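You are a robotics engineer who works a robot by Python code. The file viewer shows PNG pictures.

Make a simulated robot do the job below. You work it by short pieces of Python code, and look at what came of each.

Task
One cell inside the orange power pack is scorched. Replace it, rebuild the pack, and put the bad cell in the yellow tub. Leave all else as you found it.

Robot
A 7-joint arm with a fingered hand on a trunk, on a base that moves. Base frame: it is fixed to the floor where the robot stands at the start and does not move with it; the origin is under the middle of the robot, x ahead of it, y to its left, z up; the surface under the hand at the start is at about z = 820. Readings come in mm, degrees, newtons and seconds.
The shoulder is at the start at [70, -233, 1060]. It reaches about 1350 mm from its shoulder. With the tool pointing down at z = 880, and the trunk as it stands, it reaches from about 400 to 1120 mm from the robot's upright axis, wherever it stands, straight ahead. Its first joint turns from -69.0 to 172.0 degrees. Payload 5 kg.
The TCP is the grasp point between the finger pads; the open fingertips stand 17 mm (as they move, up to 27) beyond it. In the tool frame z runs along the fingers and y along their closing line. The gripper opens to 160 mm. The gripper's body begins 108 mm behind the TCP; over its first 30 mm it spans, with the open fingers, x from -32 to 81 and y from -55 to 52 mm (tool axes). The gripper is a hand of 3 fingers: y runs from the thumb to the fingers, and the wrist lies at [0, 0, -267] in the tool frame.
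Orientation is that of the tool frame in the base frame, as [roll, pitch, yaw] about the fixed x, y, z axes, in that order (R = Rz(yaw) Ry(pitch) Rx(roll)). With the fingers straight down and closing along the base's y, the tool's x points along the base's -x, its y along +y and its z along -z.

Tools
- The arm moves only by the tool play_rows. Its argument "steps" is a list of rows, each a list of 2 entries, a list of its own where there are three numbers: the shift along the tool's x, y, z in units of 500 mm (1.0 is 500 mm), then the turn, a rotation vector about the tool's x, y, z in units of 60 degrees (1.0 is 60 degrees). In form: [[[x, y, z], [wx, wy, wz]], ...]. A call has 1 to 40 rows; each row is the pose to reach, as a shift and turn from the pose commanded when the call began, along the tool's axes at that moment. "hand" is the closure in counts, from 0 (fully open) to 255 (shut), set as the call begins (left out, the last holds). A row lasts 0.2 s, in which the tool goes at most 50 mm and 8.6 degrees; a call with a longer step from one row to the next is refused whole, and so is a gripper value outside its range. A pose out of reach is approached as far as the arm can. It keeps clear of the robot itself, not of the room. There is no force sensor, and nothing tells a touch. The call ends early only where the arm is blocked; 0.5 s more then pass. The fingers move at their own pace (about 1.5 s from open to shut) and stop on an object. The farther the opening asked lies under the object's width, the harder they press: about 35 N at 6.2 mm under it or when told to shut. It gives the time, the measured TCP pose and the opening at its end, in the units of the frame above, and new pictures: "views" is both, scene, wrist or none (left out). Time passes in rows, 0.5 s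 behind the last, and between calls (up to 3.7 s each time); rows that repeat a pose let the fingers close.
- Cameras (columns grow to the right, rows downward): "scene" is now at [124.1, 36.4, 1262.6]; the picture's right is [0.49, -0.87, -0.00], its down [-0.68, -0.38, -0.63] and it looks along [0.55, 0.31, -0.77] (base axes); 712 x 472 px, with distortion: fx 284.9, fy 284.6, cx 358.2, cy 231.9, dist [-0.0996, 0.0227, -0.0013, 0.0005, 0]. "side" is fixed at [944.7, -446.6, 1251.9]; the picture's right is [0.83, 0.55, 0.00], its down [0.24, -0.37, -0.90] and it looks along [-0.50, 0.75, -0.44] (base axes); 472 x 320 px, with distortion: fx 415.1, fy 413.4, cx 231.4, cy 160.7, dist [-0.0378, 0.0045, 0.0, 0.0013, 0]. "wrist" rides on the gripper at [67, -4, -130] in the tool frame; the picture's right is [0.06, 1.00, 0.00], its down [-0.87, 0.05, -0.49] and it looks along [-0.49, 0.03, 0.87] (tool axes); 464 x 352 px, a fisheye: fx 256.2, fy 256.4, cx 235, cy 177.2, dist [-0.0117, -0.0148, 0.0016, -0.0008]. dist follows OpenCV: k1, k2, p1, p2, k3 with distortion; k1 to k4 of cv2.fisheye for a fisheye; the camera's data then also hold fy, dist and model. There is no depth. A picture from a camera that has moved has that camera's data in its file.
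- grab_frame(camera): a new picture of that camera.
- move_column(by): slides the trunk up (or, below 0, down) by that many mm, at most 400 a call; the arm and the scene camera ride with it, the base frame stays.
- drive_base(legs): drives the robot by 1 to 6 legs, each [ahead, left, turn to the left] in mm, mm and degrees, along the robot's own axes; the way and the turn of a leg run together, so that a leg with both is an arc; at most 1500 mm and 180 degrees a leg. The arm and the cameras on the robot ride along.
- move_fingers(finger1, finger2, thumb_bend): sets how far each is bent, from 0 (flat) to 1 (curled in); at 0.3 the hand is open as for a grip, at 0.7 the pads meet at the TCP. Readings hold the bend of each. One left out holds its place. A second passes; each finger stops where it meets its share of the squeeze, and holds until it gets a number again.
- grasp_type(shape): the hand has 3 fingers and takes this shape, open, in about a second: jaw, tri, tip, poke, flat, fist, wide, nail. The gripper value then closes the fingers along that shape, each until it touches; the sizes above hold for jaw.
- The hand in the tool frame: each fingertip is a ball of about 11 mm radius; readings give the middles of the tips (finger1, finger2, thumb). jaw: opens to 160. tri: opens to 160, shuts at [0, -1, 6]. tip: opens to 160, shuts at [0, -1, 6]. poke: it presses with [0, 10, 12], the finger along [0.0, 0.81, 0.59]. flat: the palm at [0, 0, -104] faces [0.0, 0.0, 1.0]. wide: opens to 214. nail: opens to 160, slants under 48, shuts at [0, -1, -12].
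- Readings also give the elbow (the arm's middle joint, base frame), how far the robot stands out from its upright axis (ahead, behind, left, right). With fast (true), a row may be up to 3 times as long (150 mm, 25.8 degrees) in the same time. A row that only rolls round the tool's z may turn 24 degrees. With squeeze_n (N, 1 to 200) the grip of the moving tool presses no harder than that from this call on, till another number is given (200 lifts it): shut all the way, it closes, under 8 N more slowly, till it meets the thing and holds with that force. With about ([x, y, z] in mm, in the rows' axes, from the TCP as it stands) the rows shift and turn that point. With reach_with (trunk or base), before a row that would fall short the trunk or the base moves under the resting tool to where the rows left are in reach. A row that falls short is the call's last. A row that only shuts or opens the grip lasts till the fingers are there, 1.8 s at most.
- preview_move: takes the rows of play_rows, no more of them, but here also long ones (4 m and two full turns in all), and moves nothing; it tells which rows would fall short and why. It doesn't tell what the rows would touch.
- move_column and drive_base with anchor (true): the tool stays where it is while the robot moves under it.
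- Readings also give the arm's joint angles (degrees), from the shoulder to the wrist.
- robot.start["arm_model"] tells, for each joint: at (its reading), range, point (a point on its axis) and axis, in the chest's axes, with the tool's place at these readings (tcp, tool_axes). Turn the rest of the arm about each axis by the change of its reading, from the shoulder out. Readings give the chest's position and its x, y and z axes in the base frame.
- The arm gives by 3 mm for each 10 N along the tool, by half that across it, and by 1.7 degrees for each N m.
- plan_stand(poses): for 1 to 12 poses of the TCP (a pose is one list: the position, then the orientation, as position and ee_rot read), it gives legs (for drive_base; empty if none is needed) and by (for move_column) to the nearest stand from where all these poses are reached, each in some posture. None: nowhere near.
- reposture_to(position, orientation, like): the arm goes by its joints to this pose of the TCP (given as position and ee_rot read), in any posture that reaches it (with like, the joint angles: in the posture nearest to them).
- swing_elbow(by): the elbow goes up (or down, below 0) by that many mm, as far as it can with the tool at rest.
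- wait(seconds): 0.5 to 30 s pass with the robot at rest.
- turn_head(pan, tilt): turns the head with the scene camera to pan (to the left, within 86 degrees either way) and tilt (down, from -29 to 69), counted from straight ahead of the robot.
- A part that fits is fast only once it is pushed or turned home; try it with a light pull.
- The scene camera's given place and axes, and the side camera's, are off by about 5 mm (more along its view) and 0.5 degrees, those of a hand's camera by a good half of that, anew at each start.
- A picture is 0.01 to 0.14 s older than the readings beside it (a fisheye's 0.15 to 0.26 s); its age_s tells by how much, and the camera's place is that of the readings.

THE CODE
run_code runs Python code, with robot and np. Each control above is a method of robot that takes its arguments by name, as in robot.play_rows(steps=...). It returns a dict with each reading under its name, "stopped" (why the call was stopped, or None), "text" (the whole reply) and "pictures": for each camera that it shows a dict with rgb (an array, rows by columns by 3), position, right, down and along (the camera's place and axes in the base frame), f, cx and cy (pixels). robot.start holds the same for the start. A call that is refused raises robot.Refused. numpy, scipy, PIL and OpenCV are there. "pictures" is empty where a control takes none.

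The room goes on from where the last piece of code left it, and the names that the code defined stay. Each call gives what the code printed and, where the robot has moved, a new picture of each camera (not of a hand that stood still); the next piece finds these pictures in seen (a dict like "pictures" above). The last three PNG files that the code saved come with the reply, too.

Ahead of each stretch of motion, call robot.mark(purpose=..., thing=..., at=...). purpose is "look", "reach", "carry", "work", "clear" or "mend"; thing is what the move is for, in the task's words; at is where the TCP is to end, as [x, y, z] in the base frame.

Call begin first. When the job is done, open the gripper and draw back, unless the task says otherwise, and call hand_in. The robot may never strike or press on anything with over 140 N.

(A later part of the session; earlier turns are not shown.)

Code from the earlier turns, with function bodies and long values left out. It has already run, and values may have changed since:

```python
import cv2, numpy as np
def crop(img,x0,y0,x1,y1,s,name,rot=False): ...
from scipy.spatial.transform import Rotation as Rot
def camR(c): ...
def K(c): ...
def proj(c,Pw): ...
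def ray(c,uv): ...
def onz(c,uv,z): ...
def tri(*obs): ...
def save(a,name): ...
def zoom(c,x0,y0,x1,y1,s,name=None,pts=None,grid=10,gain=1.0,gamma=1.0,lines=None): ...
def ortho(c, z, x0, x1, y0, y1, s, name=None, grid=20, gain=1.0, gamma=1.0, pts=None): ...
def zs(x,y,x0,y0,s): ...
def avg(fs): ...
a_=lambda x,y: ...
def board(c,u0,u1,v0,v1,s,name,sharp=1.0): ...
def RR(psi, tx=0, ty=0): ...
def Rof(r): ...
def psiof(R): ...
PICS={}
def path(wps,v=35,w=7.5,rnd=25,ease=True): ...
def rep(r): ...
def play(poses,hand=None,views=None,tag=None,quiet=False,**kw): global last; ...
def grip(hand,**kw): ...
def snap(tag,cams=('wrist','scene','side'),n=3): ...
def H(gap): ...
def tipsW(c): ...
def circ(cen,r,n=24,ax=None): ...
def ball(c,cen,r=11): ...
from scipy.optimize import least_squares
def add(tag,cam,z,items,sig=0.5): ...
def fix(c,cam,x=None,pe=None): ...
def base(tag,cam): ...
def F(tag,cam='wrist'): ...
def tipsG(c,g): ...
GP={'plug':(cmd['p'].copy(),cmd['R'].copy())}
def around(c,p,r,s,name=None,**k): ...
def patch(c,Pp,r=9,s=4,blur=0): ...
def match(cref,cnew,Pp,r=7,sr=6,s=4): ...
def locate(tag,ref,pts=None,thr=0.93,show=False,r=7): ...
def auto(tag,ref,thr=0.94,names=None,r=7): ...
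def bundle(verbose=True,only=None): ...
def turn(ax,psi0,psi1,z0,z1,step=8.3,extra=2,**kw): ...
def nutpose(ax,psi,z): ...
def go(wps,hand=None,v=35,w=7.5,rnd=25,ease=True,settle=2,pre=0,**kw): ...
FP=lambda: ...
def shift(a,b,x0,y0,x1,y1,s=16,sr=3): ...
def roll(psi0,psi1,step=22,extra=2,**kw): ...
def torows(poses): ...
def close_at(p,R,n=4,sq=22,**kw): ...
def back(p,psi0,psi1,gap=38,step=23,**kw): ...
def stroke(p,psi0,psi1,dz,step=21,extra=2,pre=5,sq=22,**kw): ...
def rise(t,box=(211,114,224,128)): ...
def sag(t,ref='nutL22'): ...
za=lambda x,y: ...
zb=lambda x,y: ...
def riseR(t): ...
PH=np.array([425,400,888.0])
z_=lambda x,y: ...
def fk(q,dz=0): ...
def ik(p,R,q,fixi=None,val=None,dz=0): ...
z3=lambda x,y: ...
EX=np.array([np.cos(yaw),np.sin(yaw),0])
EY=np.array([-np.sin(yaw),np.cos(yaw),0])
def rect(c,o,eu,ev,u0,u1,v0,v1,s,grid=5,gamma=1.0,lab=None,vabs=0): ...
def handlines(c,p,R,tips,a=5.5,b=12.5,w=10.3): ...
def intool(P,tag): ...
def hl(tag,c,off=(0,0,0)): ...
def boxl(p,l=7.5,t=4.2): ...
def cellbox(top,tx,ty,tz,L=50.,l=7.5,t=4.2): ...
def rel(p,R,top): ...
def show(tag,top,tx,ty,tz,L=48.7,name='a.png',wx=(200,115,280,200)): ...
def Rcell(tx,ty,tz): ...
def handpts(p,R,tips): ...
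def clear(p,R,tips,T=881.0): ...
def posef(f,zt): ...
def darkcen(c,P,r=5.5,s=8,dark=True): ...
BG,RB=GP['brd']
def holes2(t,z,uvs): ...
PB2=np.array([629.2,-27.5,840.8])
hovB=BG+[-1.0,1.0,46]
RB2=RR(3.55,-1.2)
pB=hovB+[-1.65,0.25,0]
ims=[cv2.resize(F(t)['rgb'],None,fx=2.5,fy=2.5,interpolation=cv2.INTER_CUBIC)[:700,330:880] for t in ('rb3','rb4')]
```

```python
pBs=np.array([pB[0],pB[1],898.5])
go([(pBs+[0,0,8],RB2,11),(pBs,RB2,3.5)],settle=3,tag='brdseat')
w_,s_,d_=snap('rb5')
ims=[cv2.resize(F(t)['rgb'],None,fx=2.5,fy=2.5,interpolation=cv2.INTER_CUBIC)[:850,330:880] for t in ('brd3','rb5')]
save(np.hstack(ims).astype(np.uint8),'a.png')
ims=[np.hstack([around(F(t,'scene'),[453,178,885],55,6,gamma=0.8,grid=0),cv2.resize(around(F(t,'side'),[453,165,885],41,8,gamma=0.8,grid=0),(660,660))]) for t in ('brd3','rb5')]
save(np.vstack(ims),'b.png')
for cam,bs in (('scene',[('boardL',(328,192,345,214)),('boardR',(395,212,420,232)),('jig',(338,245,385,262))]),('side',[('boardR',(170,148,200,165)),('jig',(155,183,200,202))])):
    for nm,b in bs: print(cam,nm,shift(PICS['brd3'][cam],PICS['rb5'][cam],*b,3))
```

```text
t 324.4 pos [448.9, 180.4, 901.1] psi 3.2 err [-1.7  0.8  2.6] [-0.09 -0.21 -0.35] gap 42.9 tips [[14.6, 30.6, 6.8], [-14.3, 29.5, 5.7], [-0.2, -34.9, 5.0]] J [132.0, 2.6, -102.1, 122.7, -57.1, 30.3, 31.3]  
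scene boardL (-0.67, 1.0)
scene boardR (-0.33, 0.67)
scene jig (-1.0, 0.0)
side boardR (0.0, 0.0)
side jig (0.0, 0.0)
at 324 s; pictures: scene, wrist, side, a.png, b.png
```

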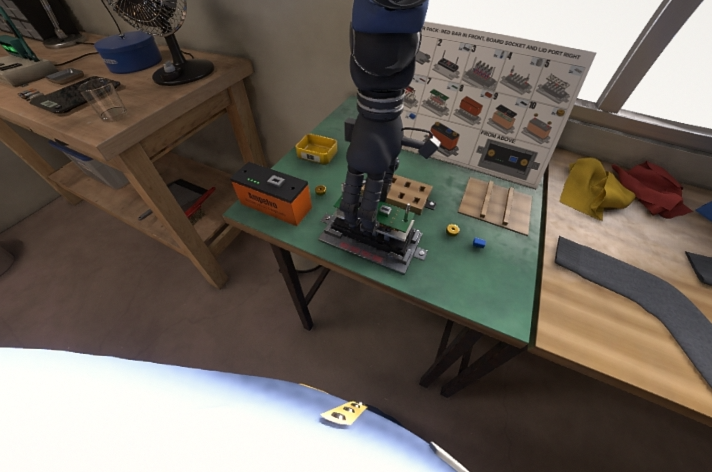

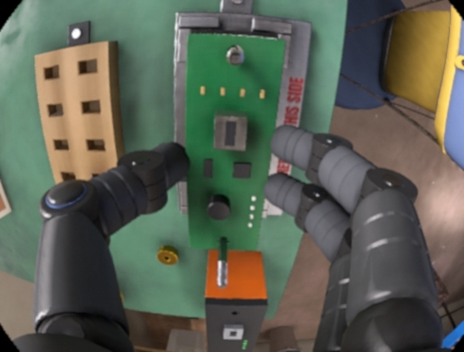

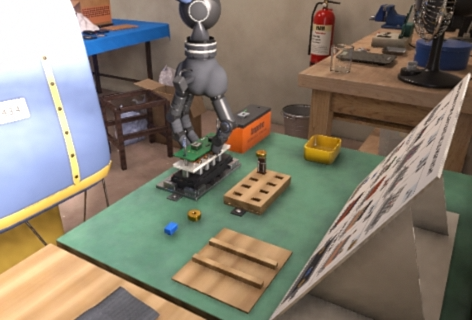

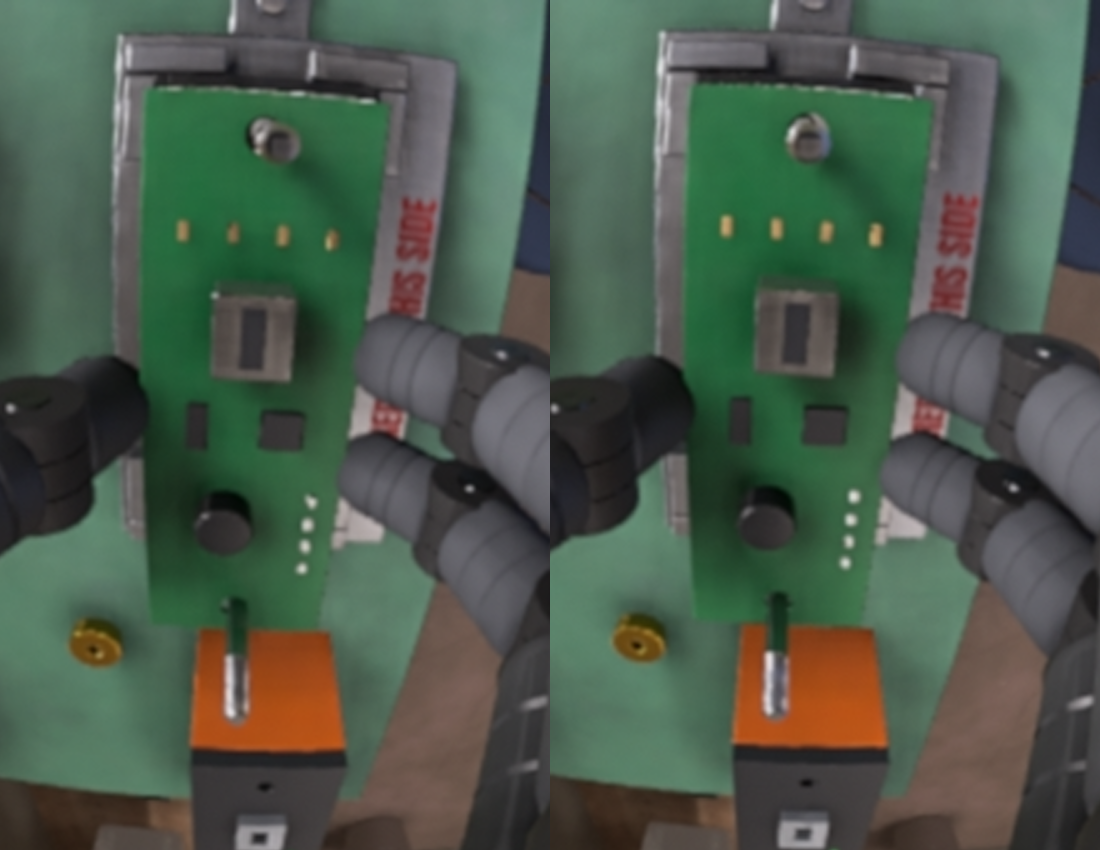

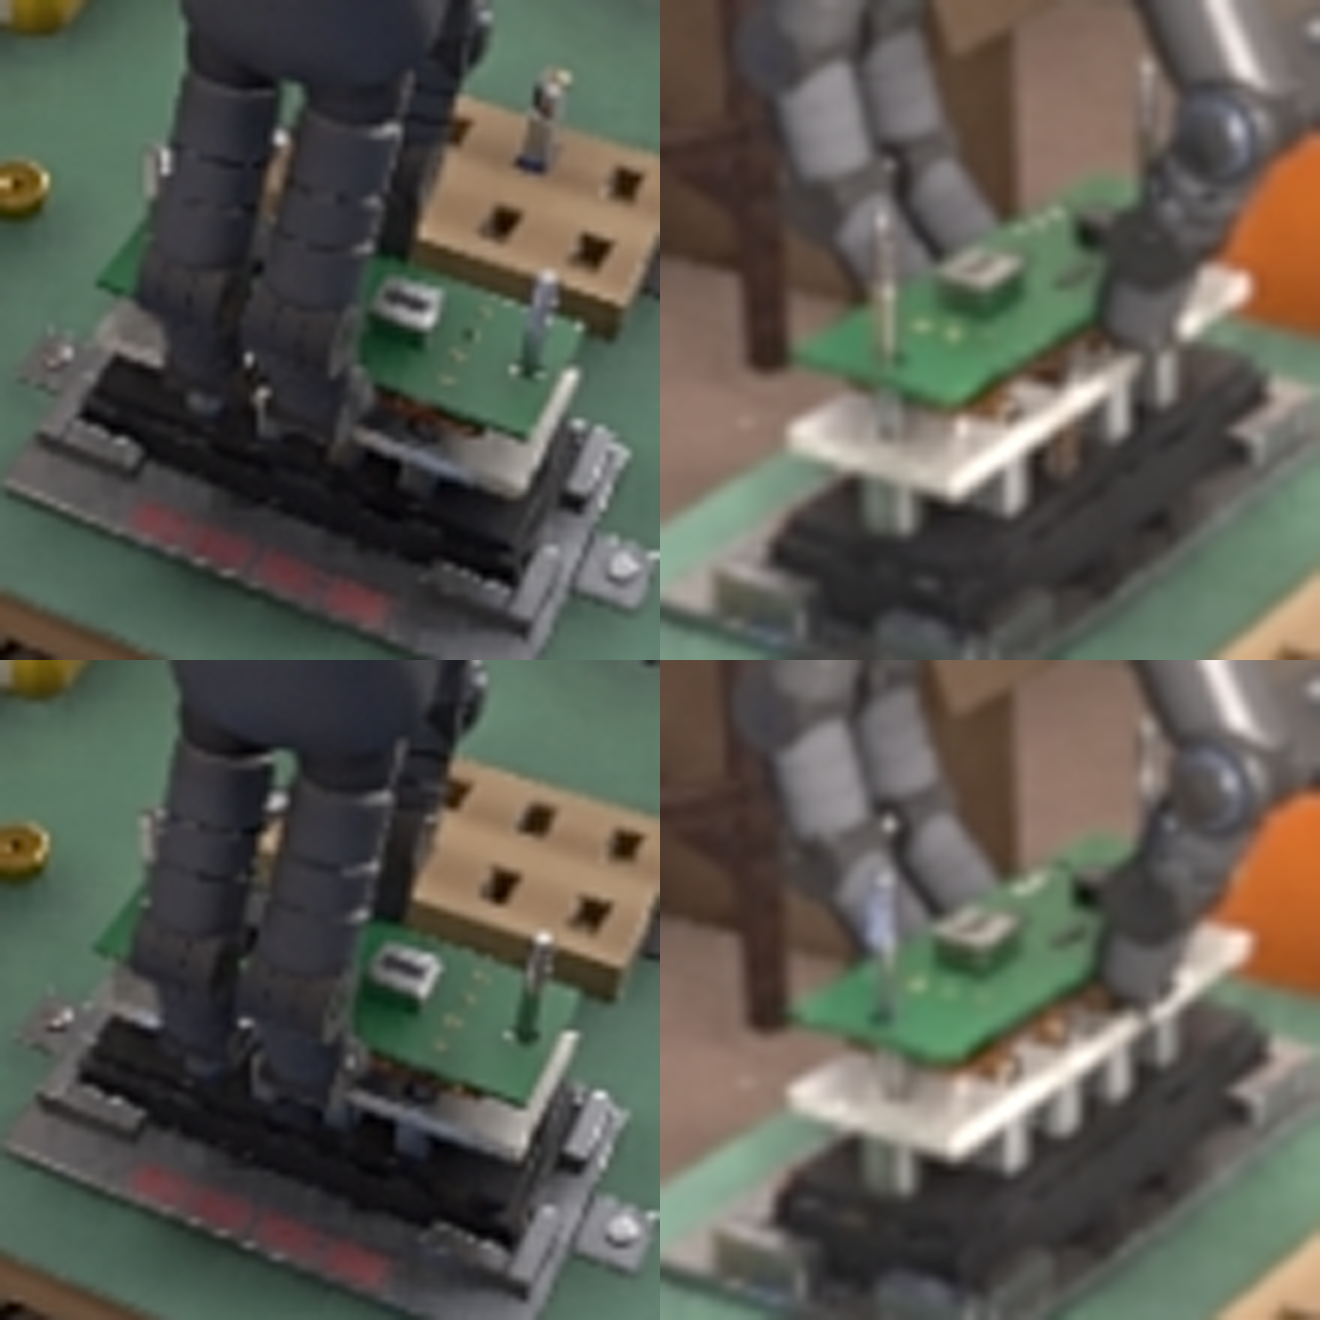

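```python
robot.mark(purpose="clear",thing="green board",at=[451.0,182.0,935.0])
go([(pBs+[0.5,0,8],RB2,5),(pBs+[1,3,38],RB2,18)],hand=H(66),pre=3,settle=0,tag='relB2')
w_,s_,d_=snap('rb6')
RH=RR(3.2); print(PH,GP['hous'][0])
robot.mark(purpose="reach",thing="orange housing with lid",at=[425.0,400.0,889.0])
go([((449,235,958),RH,30),((428,385,950),RH,35),((425,400,926),RH,12)],hand=H(78),rnd=35,settle=3,tag='overH2')
w_,s_,d_=snap('rh1')
for t in ('hous3','hous4','hous5','hous6','hous7'): print(t,PICS[t]['wrist']['cp'],PICS[t]['wrist']['tips'][:,1:].tolist())
ims=[cv2.resize(F(t)['rgb'],None,fx=2,fy=2,interpolation=cv2.INTER_CUBIC)[:600,220:720] for t in ('hous6','hous7','rh1')]
save(np.hstack(ims).astype(np.uint8),'a.png')
ims=[around(F(t,'scene'),[453,178,880],50,7,gamma=0.8,grid=0) for t in ('hous7','rh1')]
ims2=[around(F(t,'side'),[453,170,880],35,10,gamma=0.8,grid=0) for t in ('hous7','rh1')]
save(np.vstack([np.hstack(ims),np.hstack(ims2)]),'b.png')
```

```text
t 327.2 pos [450.9, 182.8, 938.3] psi 3.2 err [-0.7  0.2  1.8] [ 0.01 -0.1  -0.35] gap 65.2 tips [[14.8, 43.0, 7.0], [-14.9, 43.0, 6.9], [0.4, -45.4, 4.7]] J [134.5, 3.5, -100.5, 121.3, -58.0, 34.3, 30.3]  
[425. 400. 888.] [452.90398999 178.61464318 916.5       ]
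t 330.7 pos [424.1, 400.8, 925.8] psi 3.2 err [-0.9  0.8 -0.2] [-0.21  0.19 -0.  ] gap 77.6 tips [[15.5, 48.9, 6.9], [-14.4, 49.0, 5.9], [0.2, -50.2, 4.6]] J [131.7, -18.0, -95.5, 98.4, -63.4, 35.8, 29.9]  
hous3 [452.90398999 178.61464318 916.5       ] [[38.4, 5.8], [38.1, 5.5], [-37.6, 4.1]]
hous4 [452.90398999 178.61464318 934.5       ] [[38.4, 5.8], [38.1, 5.5], [-37.6, 4.1]]
hous5 [ 452.90398999  178.61464318 1024.5       ] [[38.4, 5.8], [38.1, 5.5], [-37.6, 4.1]]
hous6 [425. 400. 888.] [[38.4, 5.8], [38.1, 5.5], [-37.6, 4.1]]
hous7 [425. 400. 926.] [[48.4, 6.2], [47.8, 6.1], [-49.8, 3.7]]
at 331 s; pictures: scene, wrist, side, a.png, b.png
```

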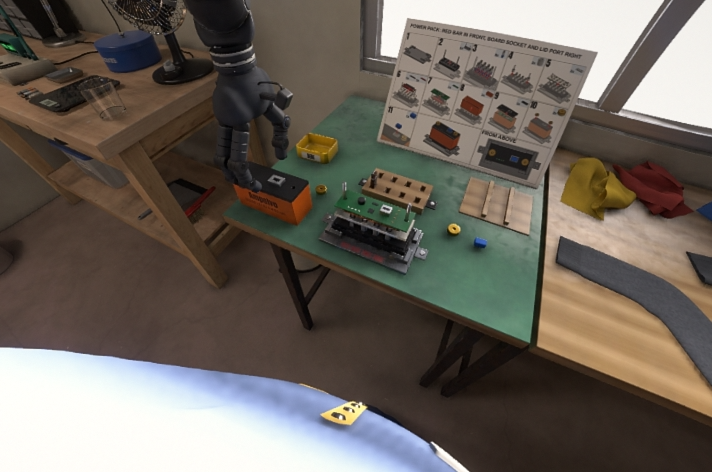

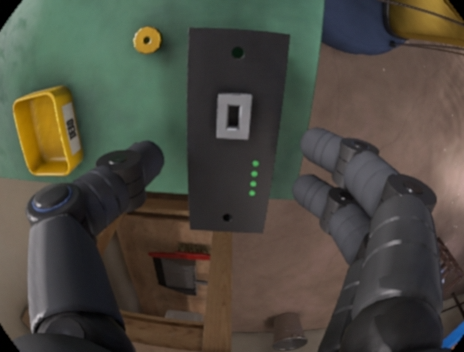

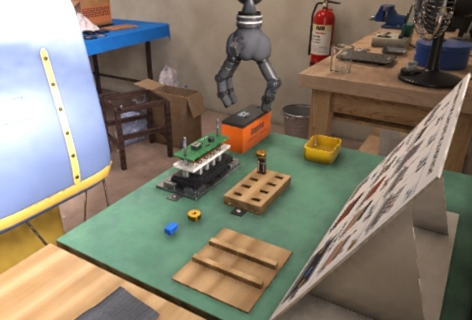

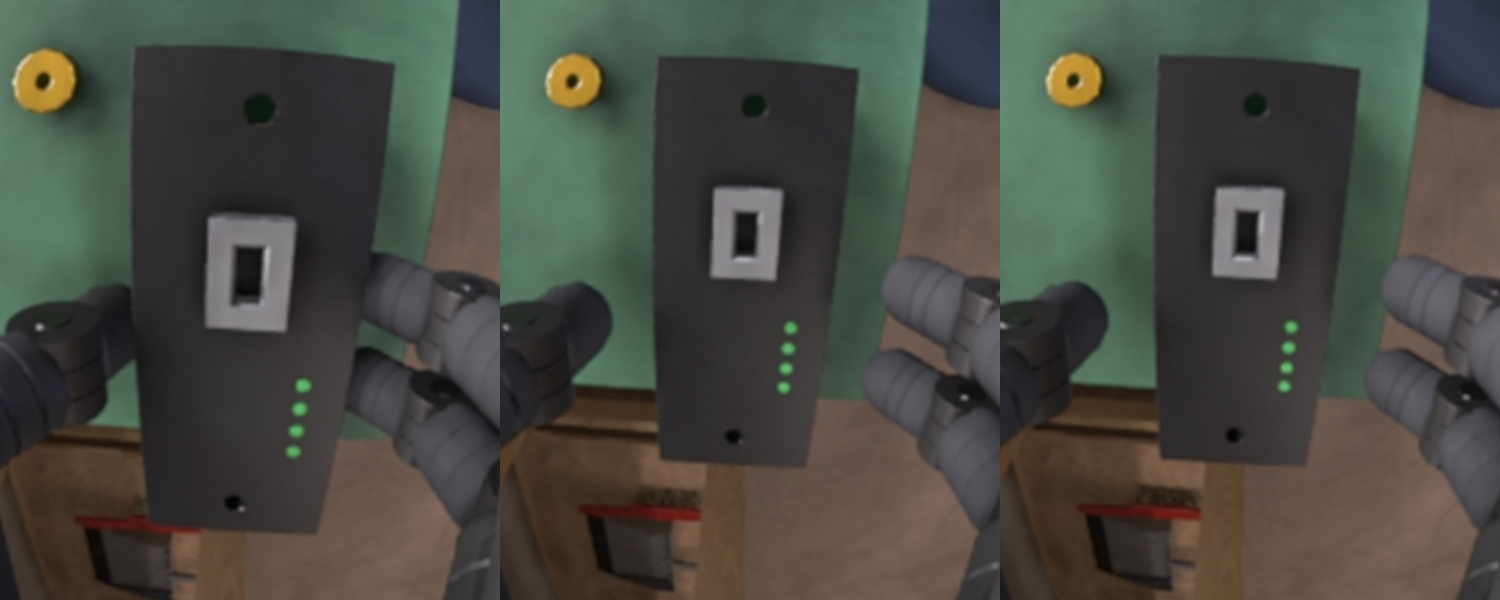

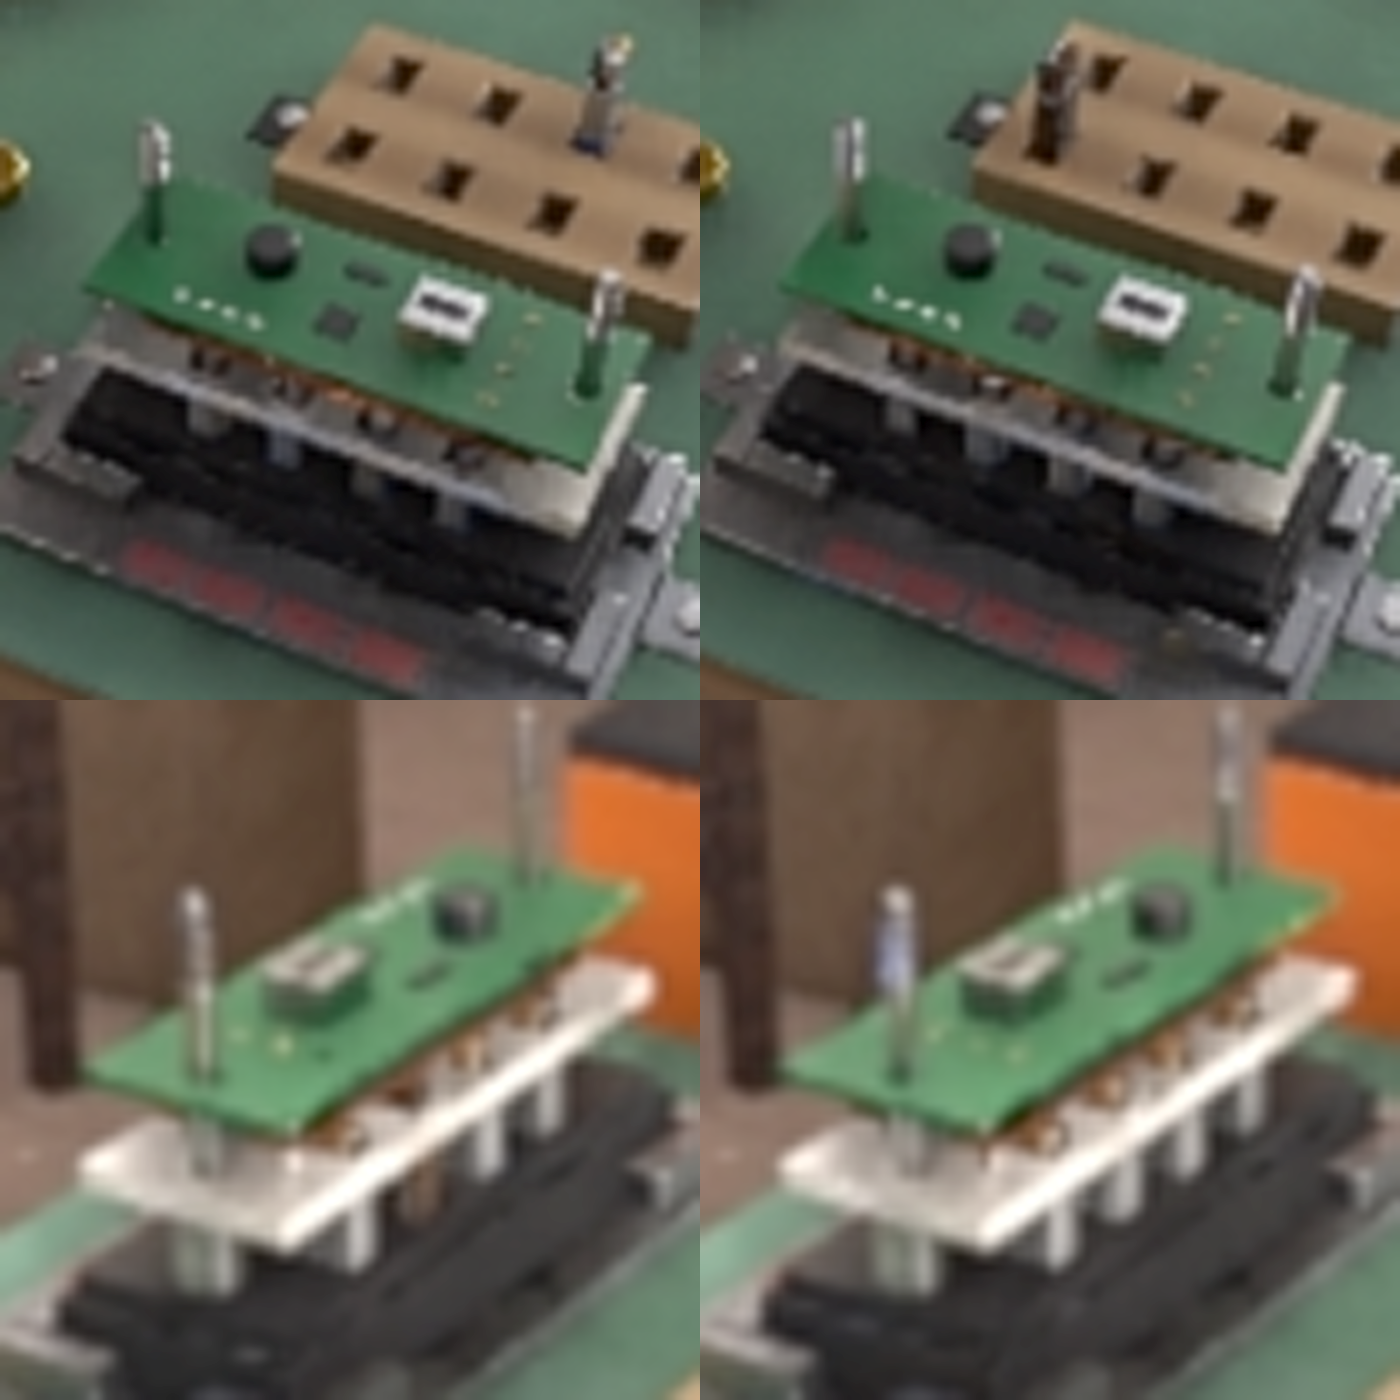

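```python
PH2=np.array([424.6,399.8,889.5])
go([(PH2,RH,11)],settle=2,tag='downH2')
close_at(PH2,RH,n=3,sq=30,tag='gripH2')
w_,s_,d_=snap('rh2')
ims=[cv2.resize(F(t)['rgb'],None,fx=2,fy=2,interpolation=cv2.INTER_CUBIC)[:600,220:720] for t in ('hous3','hous6','rh2')]
save(np.hstack(ims).astype(np.uint8),'a.png')
def lidf(t,dz):
    c=F(t); cp=PICS[t]['wrist']['cp']; z=cp[2]+dz
    hs=[darkcen(c,onz(c,np.array(uv),z).ravel())[0] for uv in [(239.5,54),(227,251)]]
    hs=np.array(hs); d=hs[0]-hs[1]
    print(t,(hs-cp).round(2).tolist(),'mid-TCP',(hs.mean(0)-cp).round(2),'len',np.linalg.norm(d).round(1),'yaw',np.degrees(np.arctan(-d[0]/d[1])).round(2)); return hs
for t in ('hous5','hous6','rh2'): lidf(t,3.8)
for nm,b in (('portcollar',(210,100,262,170)),('leds',(248,185,270,235)),('holeR',(228,44,252,66)),('holeL',(218,243,236,260))):
    print(nm,shift(PICS['hous5']['wrist'],PICS['rh2']['wrist'],*b,4))
```

```text
t 332.0 pos [424.1, 400.4, 889.3] psi 3.2 err [-0.5  0.6 -0.2] [-0.31  0.18 -0.  ] gap 77.6 tips [[15.5, 48.9, 6.9], [-14.4, 49.0, 5.9], [0.2, -50.2, 4.6]] J [129.2, -18.9, -97.0, 99.4, -62.5, 32.7, 31.0]  
t 333.8 pos [424.3, 400.4, 889.0] psi 3.2 err [-0.3  0.6 -0.5] [-0.31  0.18 -0.  ] gap 54.0 tips [[14.5, 37.1, 5.9], [-15.6, 36.8, 5.8], [-0.4, -38.6, 3.6]] J [129.2, -18.9, -97.0, 99.4, -62.5, 32.7, 31.0]  
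hous5 [[4.55, -61.16, 3.8], [-3.37, 61.39, 3.8]] mid-TCP [0.59 0.11 3.8 ] len 122.8 yaw 3.7
hous6 [[3.75, -60.94, 3.8], [-3.15, 61.63, 3.8]] mid-TCP [0.3  0.35 3.8 ] len 122.8 yaw 3.22
rh2 [[3.96, -59.65, 3.8], [-2.51, 64.23, 3.8]] mid-TCP [0.72 2.29 3.8 ] len 124.0 yaw 2.99
portcollar (-0.75, 3.0)
leds (-1.25, 3.0)
holeR (0.25, -1.0)
holeL (-1.75, 2.5)
at 334 s; pictures: scene, wrist, side, a.png
```

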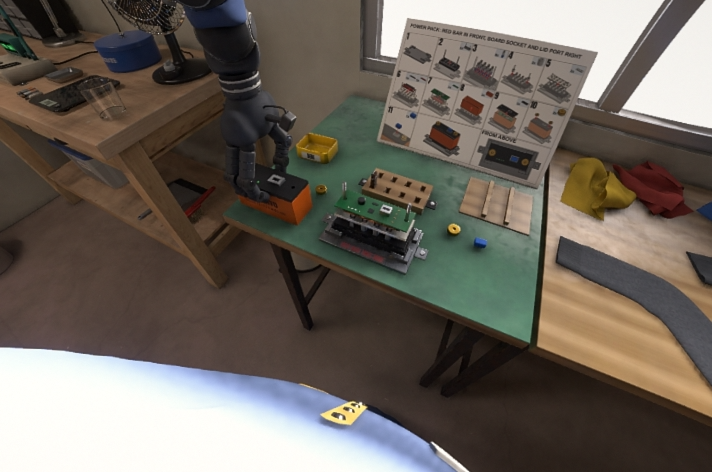

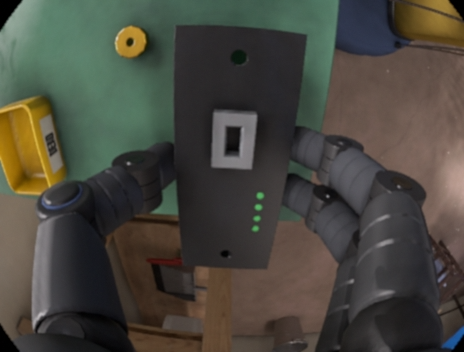

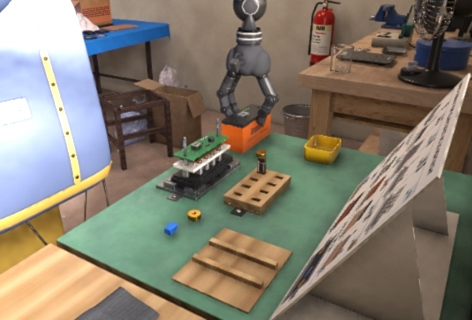

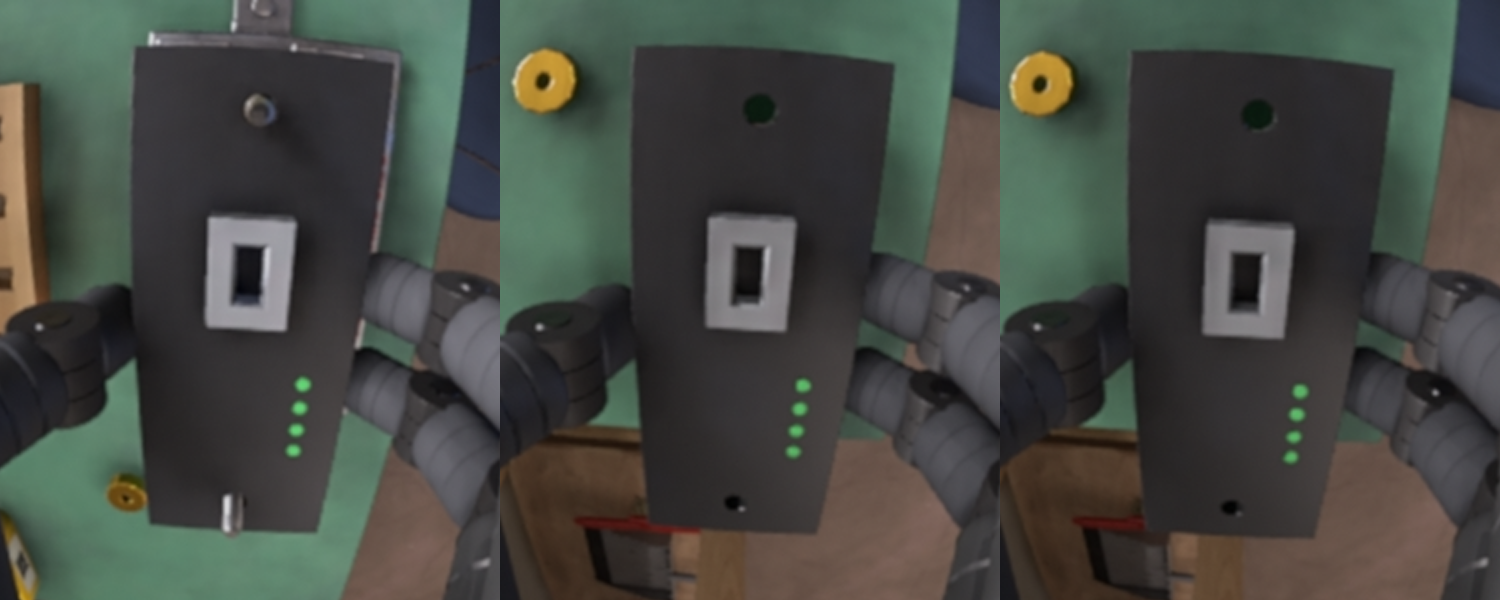

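```python
HG=GP['hous'][0]; RH2=RR(3.45)
hovH=HG+[-0.3,-0.9,88]
robot.mark(purpose="carry",thing="orange housing with lid",at=(HG+[-0.3,-0.9,-1]).round(1).tolist())
go([(PH2+[0,0,25],RH,12),((428,385,1005),RH,28),((440,300,1026),RH2,32),(hovH+[0,8,18],RH2,28),(hovH,RH2,8)],v=32,rnd=30,settle=4,tag='houshover')
w_,s_,d_=snap('rh3')
ims=[cv2.resize(F(t)['rgb'],None,fx=2,fy=2,interpolation=cv2.INTER_CUBIC)[:600,220:720] for t in ('hous5','rh2','rh3')]
save(np.hstack(ims).astype(np.uint8),'a.png')
ims=[around(F(t,'scene'),[453,178,920],70,5,gamma=0.8,grid=0) for t in ('hous5','rh3')]
ims2=[around(F(t,'side'),[453,170,925],58,6,gamma=0.8,grid=0) for t in ('hous5','rh3')]
ims2=[cv2.resize(a,(700,700)) for a in ims2]
save(np.vstack([np.hstack(ims),np.hstack(ims2)]),'b.png')
```

```text
t 338.6 pos [451.1, 179.0, 1005.0] psi 3.2 err [-1.5  1.3  0.5] [-0.21  0.19 -0.25] gap 54.0 tips [[14.5, 37.1, 5.9], [-15.6, 36.8, 5.8], [-0.4, -38.6, 3.6]] J [134.7, 5.9, -93.3, 118.5, -67.0, 39.0, 26.3]
at 339 s; pictures: scene, wrist, side, a.png, b.png
```

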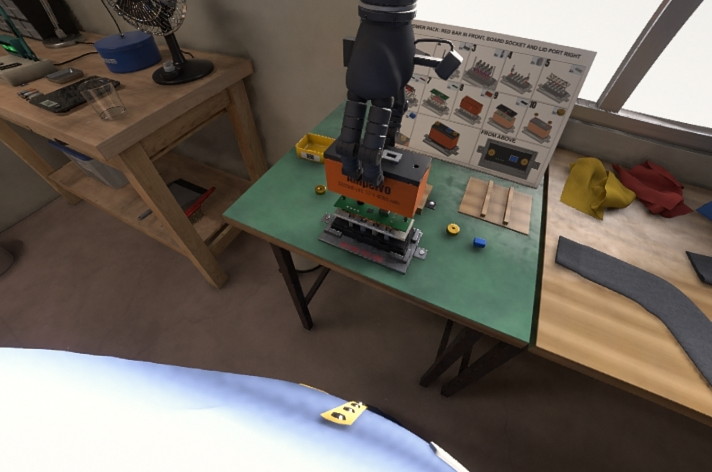

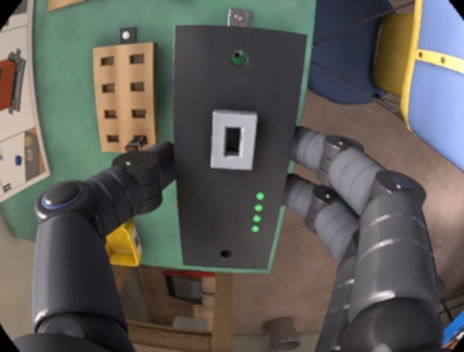

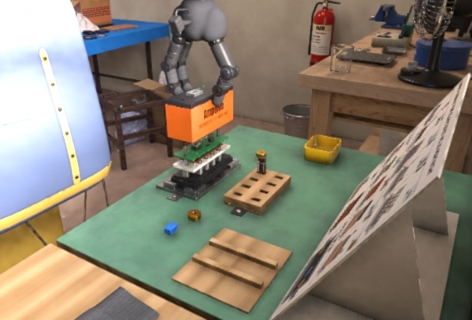

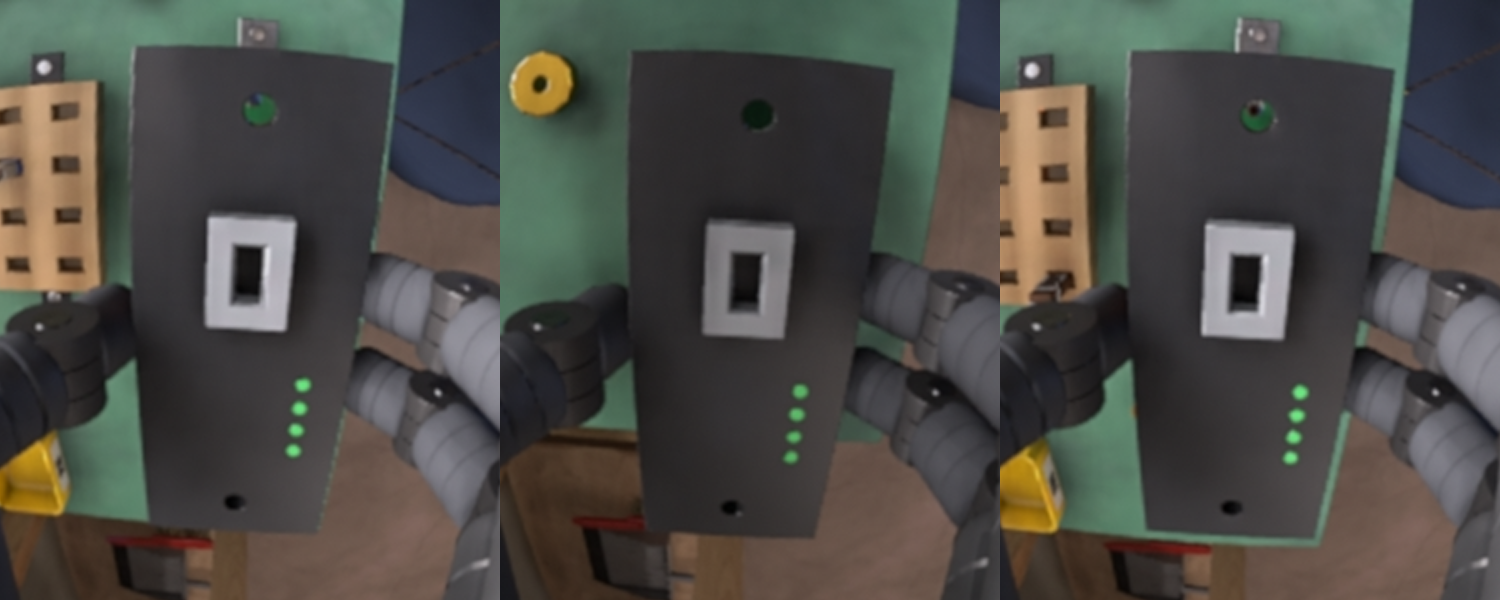

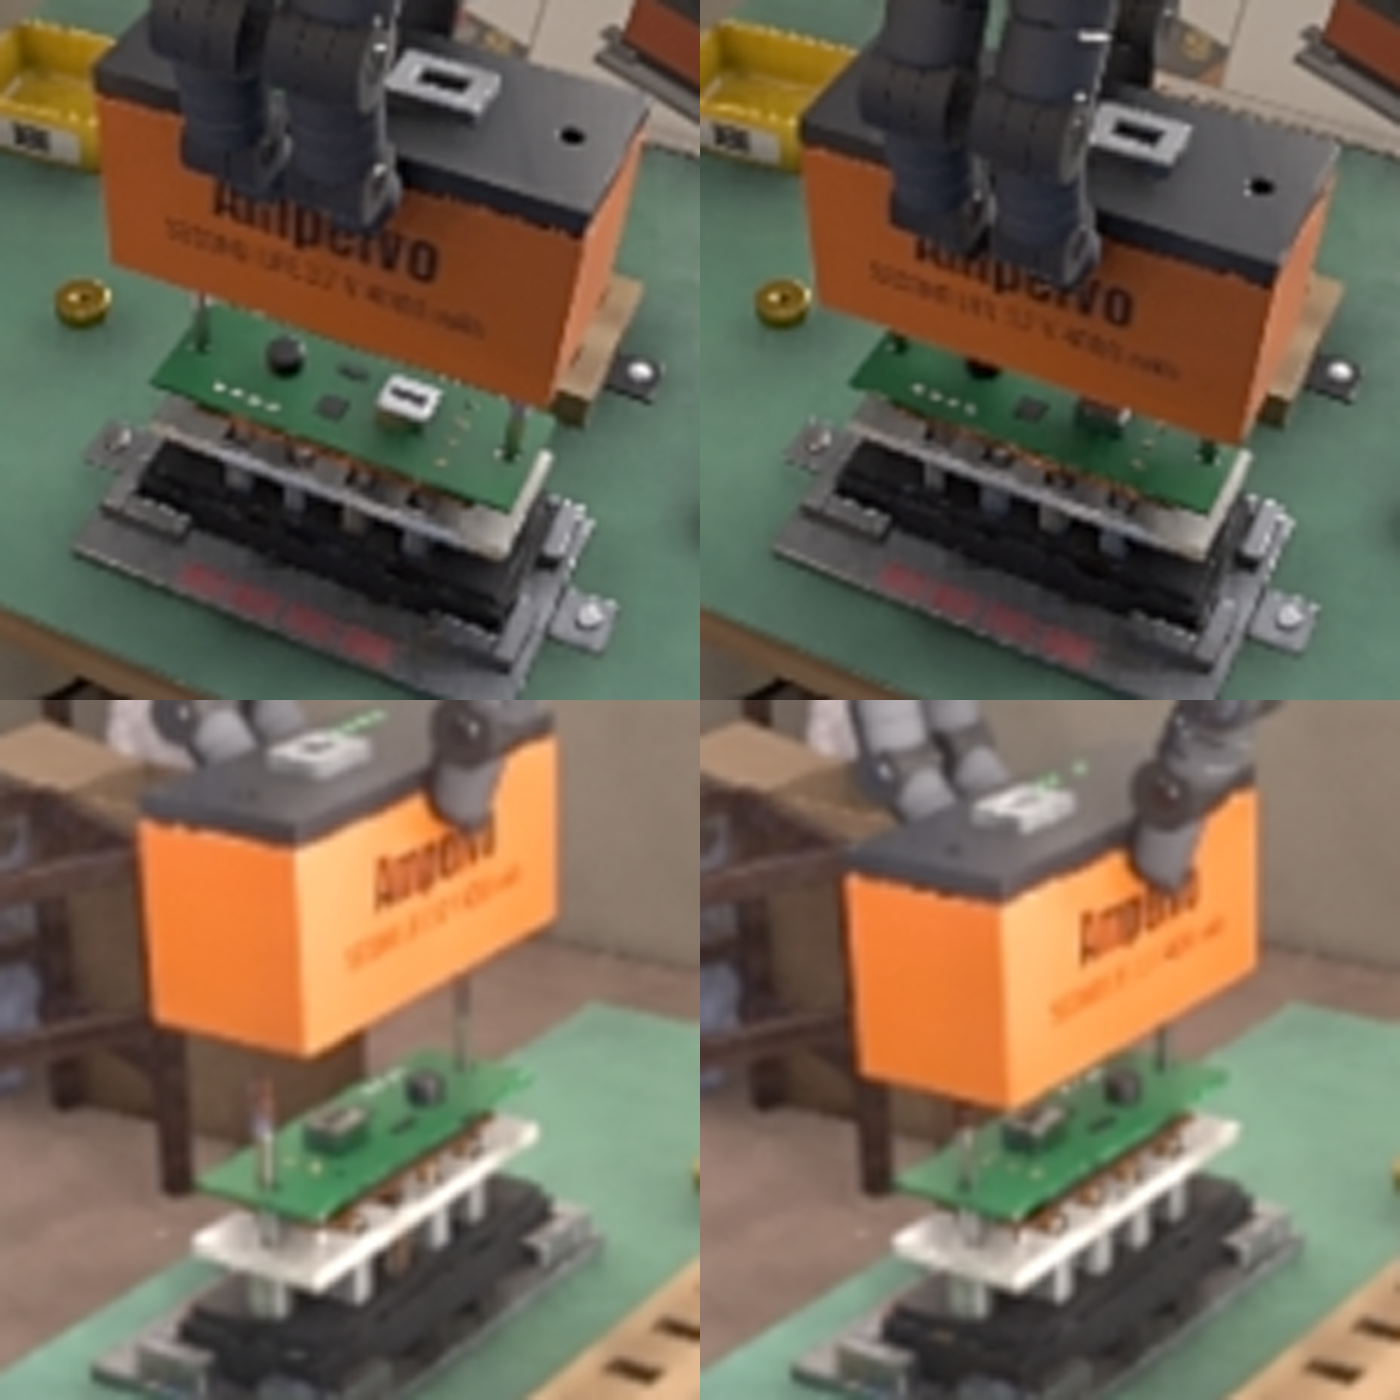

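```python
def subshift(A,B,u,v,r=7,sr=6,s=6):
    a=cv2.resize(A['rgb'][int(v)-r:int(v)+r+1,int(u)-r:int(u)+r+1].astype(np.float32),None,fx=s,fy=s,interpolation=cv2.INTER_CUBIC)
    b=cv2.resize(B['rgb'][int(v)-r-sr:int(v)+r+sr+1,int(u)-r-sr:int(u)+r+sr+1].astype(np.float32),None,fx=s,fy=s,interpolation=cv2.INTER_CUBIC)
    m=cv2.matchTemplate(b,a,cv2.TM_CCOEFF_NORMED); i,j=np.unravel_index(m.argmax(),m.shape)
    return np.array([j/s-sr,i/s-sr]),m[i,j]
def inhand(ref,new,feats):
    cr=F(ref); cn=F(new); br=PICS[ref]['wrist']; bn=PICS[new]['wrist']; Pt=[];U=[]
    for (u,v,dz) in feats:
        d,q=subshift(br,bn,u,v); P=onz(cr,np.array([u,v],float),br['cp'][2]+dz).ravel()
        print((u,v),d.round(2),round(float(q),2),end='; ')
        if q>0.8: Pt.append(br['cR'].T@(P-br['cp'])); U.append(np.array([u,v])+d)
    Pt=np.array(Pt);U=np.array(U)
    f=lambda x: np.r_[((proj(cn,bn['cp']+(Rot.from_rotvec(np.radians(x[3:])).apply(Pt)+x[:3])@bn['cR'].T)-U)/.2).ravel(),x[3:5]/.5]
    sol=least_squares(f,np.zeros(6),loss='soft_l1'); print('\n tool shift',sol.x[:3].round(2),'rot',sol.x[3:].round(2),'res',np.abs(sol.fun[:-2]*.2).max().round(2))
    return sol.x
xh=inhand('hous5','rh3',[(177,24,3.8),(306,33,3.8),(240,55,3.8),(214,108,10),(257,109,10),(213,163,10),(253,165,10),(261,193,3.8),(257,225,3.8),(227,251,3.8),(185,261,3.8),(268,265,3.8)])
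print('world',(RH2@xh[:3]).round(2),(RH2@xh[3:]).round(2))
for cam,P in (('side',[457+30,178.6-73,956.5]),('side',[428,102,956.5]),('side',[478.5,254,956.5]),('scene',[428,102,956.5]),('scene',[419,252,956.5])):
    cA=F('hous5',cam); cB=F('rh3',cam); P=np.array(P,float); uv=proj(cA,P)[0]; pred=proj(cB,P-[0,0,20])[0]-uv
    A=PICS['hous5'][cam]; B=dict(PICS['rh3'][cam]); k=np.round(pred).astype(int); B['rgb']=np.roll(B['rgb'],(-k[1],-k[0]),(0,1))
    d,q=subshift(A,B,uv[0],uv[1]-2,r=4,sr=3); print(cam,uv.round(1),'resid',(d+k-pred).round(2),round(float(q),2))
print('scene bg',shift(PICS['hous5']['scene'],PICS['rh3']['scene'],338,240,385,262,3),'stack',shift(PICS['hous5']['scene'],PICS['rh3']['scene'],340,218,410,245,3),'side stack',shift(PICS['hous5']['side'],PICS['rh3']['side'],170,160,225,190,3))
```

```text
(177, 24) [-2.33  2.17] 0.99; (306, 33) [2.83 2.83] 0.83; (240, 55) [-0.17  4.17] 0.65; (214, 108) [-1.33  3.17] 1.0; (257, 109) [-0.83  4.17] 1.0; (213, 163) [-2.    4.17] 0.99; (253, 165) [-1.17  4.17] 1.0; (261, 193) [-1.33  3.67] 0.99; (257, 225) [-1.33  3.5 ] 0.99; (227, 251) [-1.33  2.83] 0.99; (185, 261) [-2.83  6.  ] 0.78; (268, 265) [-1.17  2.33] 0.59; 
 tool shift [-1.25 -0.62 -2.04] rot [-0.04  0.5   0.28] res 2.1
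world [0.54 1.28 2.04] [-0.5   0.01 -0.28]
side [192.  132.5] resid [ 0.46 -1.18] 0.97
side [166.9 126.5] resid [ 0.37 -0.91] 0.99
side [232.7 110.1] resid [ 0.08 -0.3 ] 0.98
scene [412.2 208.8] resid [-0.01 -1.41] 0.75
scene [325.3 180.4] resid [ 0.44 -3.02] 0.72
scene bg (-0.33, 0.0) stack (-0.33, 0.0) side stack (0.0, 0.0)
at 339 s; pictures: none, as the robot has not moved
```

```python
RH3=Rot.from_euler('x',0.35,degrees=True).as_matrix()@RH2
pHs=HG+[-0.5,-1.1,-2.0]
go([(pHs+[0,0,52],RH3,12),(pHs+[0,0,23],RH3,5)],settle=3,tag='hous_on1')
w_,s_,d_=snap('rh4')
ims=[cv2.resize(F(t)['rgb'],None,fx=2,fy=2,interpolation=cv2.INTER_CUBIC)[:600,220:720] for t in ('hous4','rh3','rh4')]
save(np.hstack(ims).astype(np.uint8),'a.png')
ims=[np.hstack([rect(F(t),[457,118.6,z],-EY,EX,-10,10,-10,10,24,grid=5,gamma=.7,lab=t+' z%.1f'%z) for z in (934.5,zz)]) for t,zz in (('hous4',938.3),('rh4',943.3))]
save(np.vstack(ims),'b.png')
ims=[np.hstack([around(F(t,'scene'),[453,178,885],55,6,gamma=0.8,grid=0),cv2.resize(around(F(t,'side'),[453,165,885],41,8,gamma=0.8,grid=0),(660,660))]) for t in ('hous4','rh4')]
save(np.vstack(ims),'c.png')
```

```text
t 341.3 pos [450.9, 178.0, 938.9] psi 3.2 err [-1.5  0.5  1.4] [-0.13 -0.29 -0.25] gap 53.8 tips [[14.5, 37.1, 5.9], [-15.6, 36.8, 5.8], [-0.4, -38.6, 3.6]] J [130.2, 4.6, -95.6, 121.8, -65.1, 31.8, 29.3]
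at 341 s; pictures: scene, wrist, side, a.png, b.png, c.png
```

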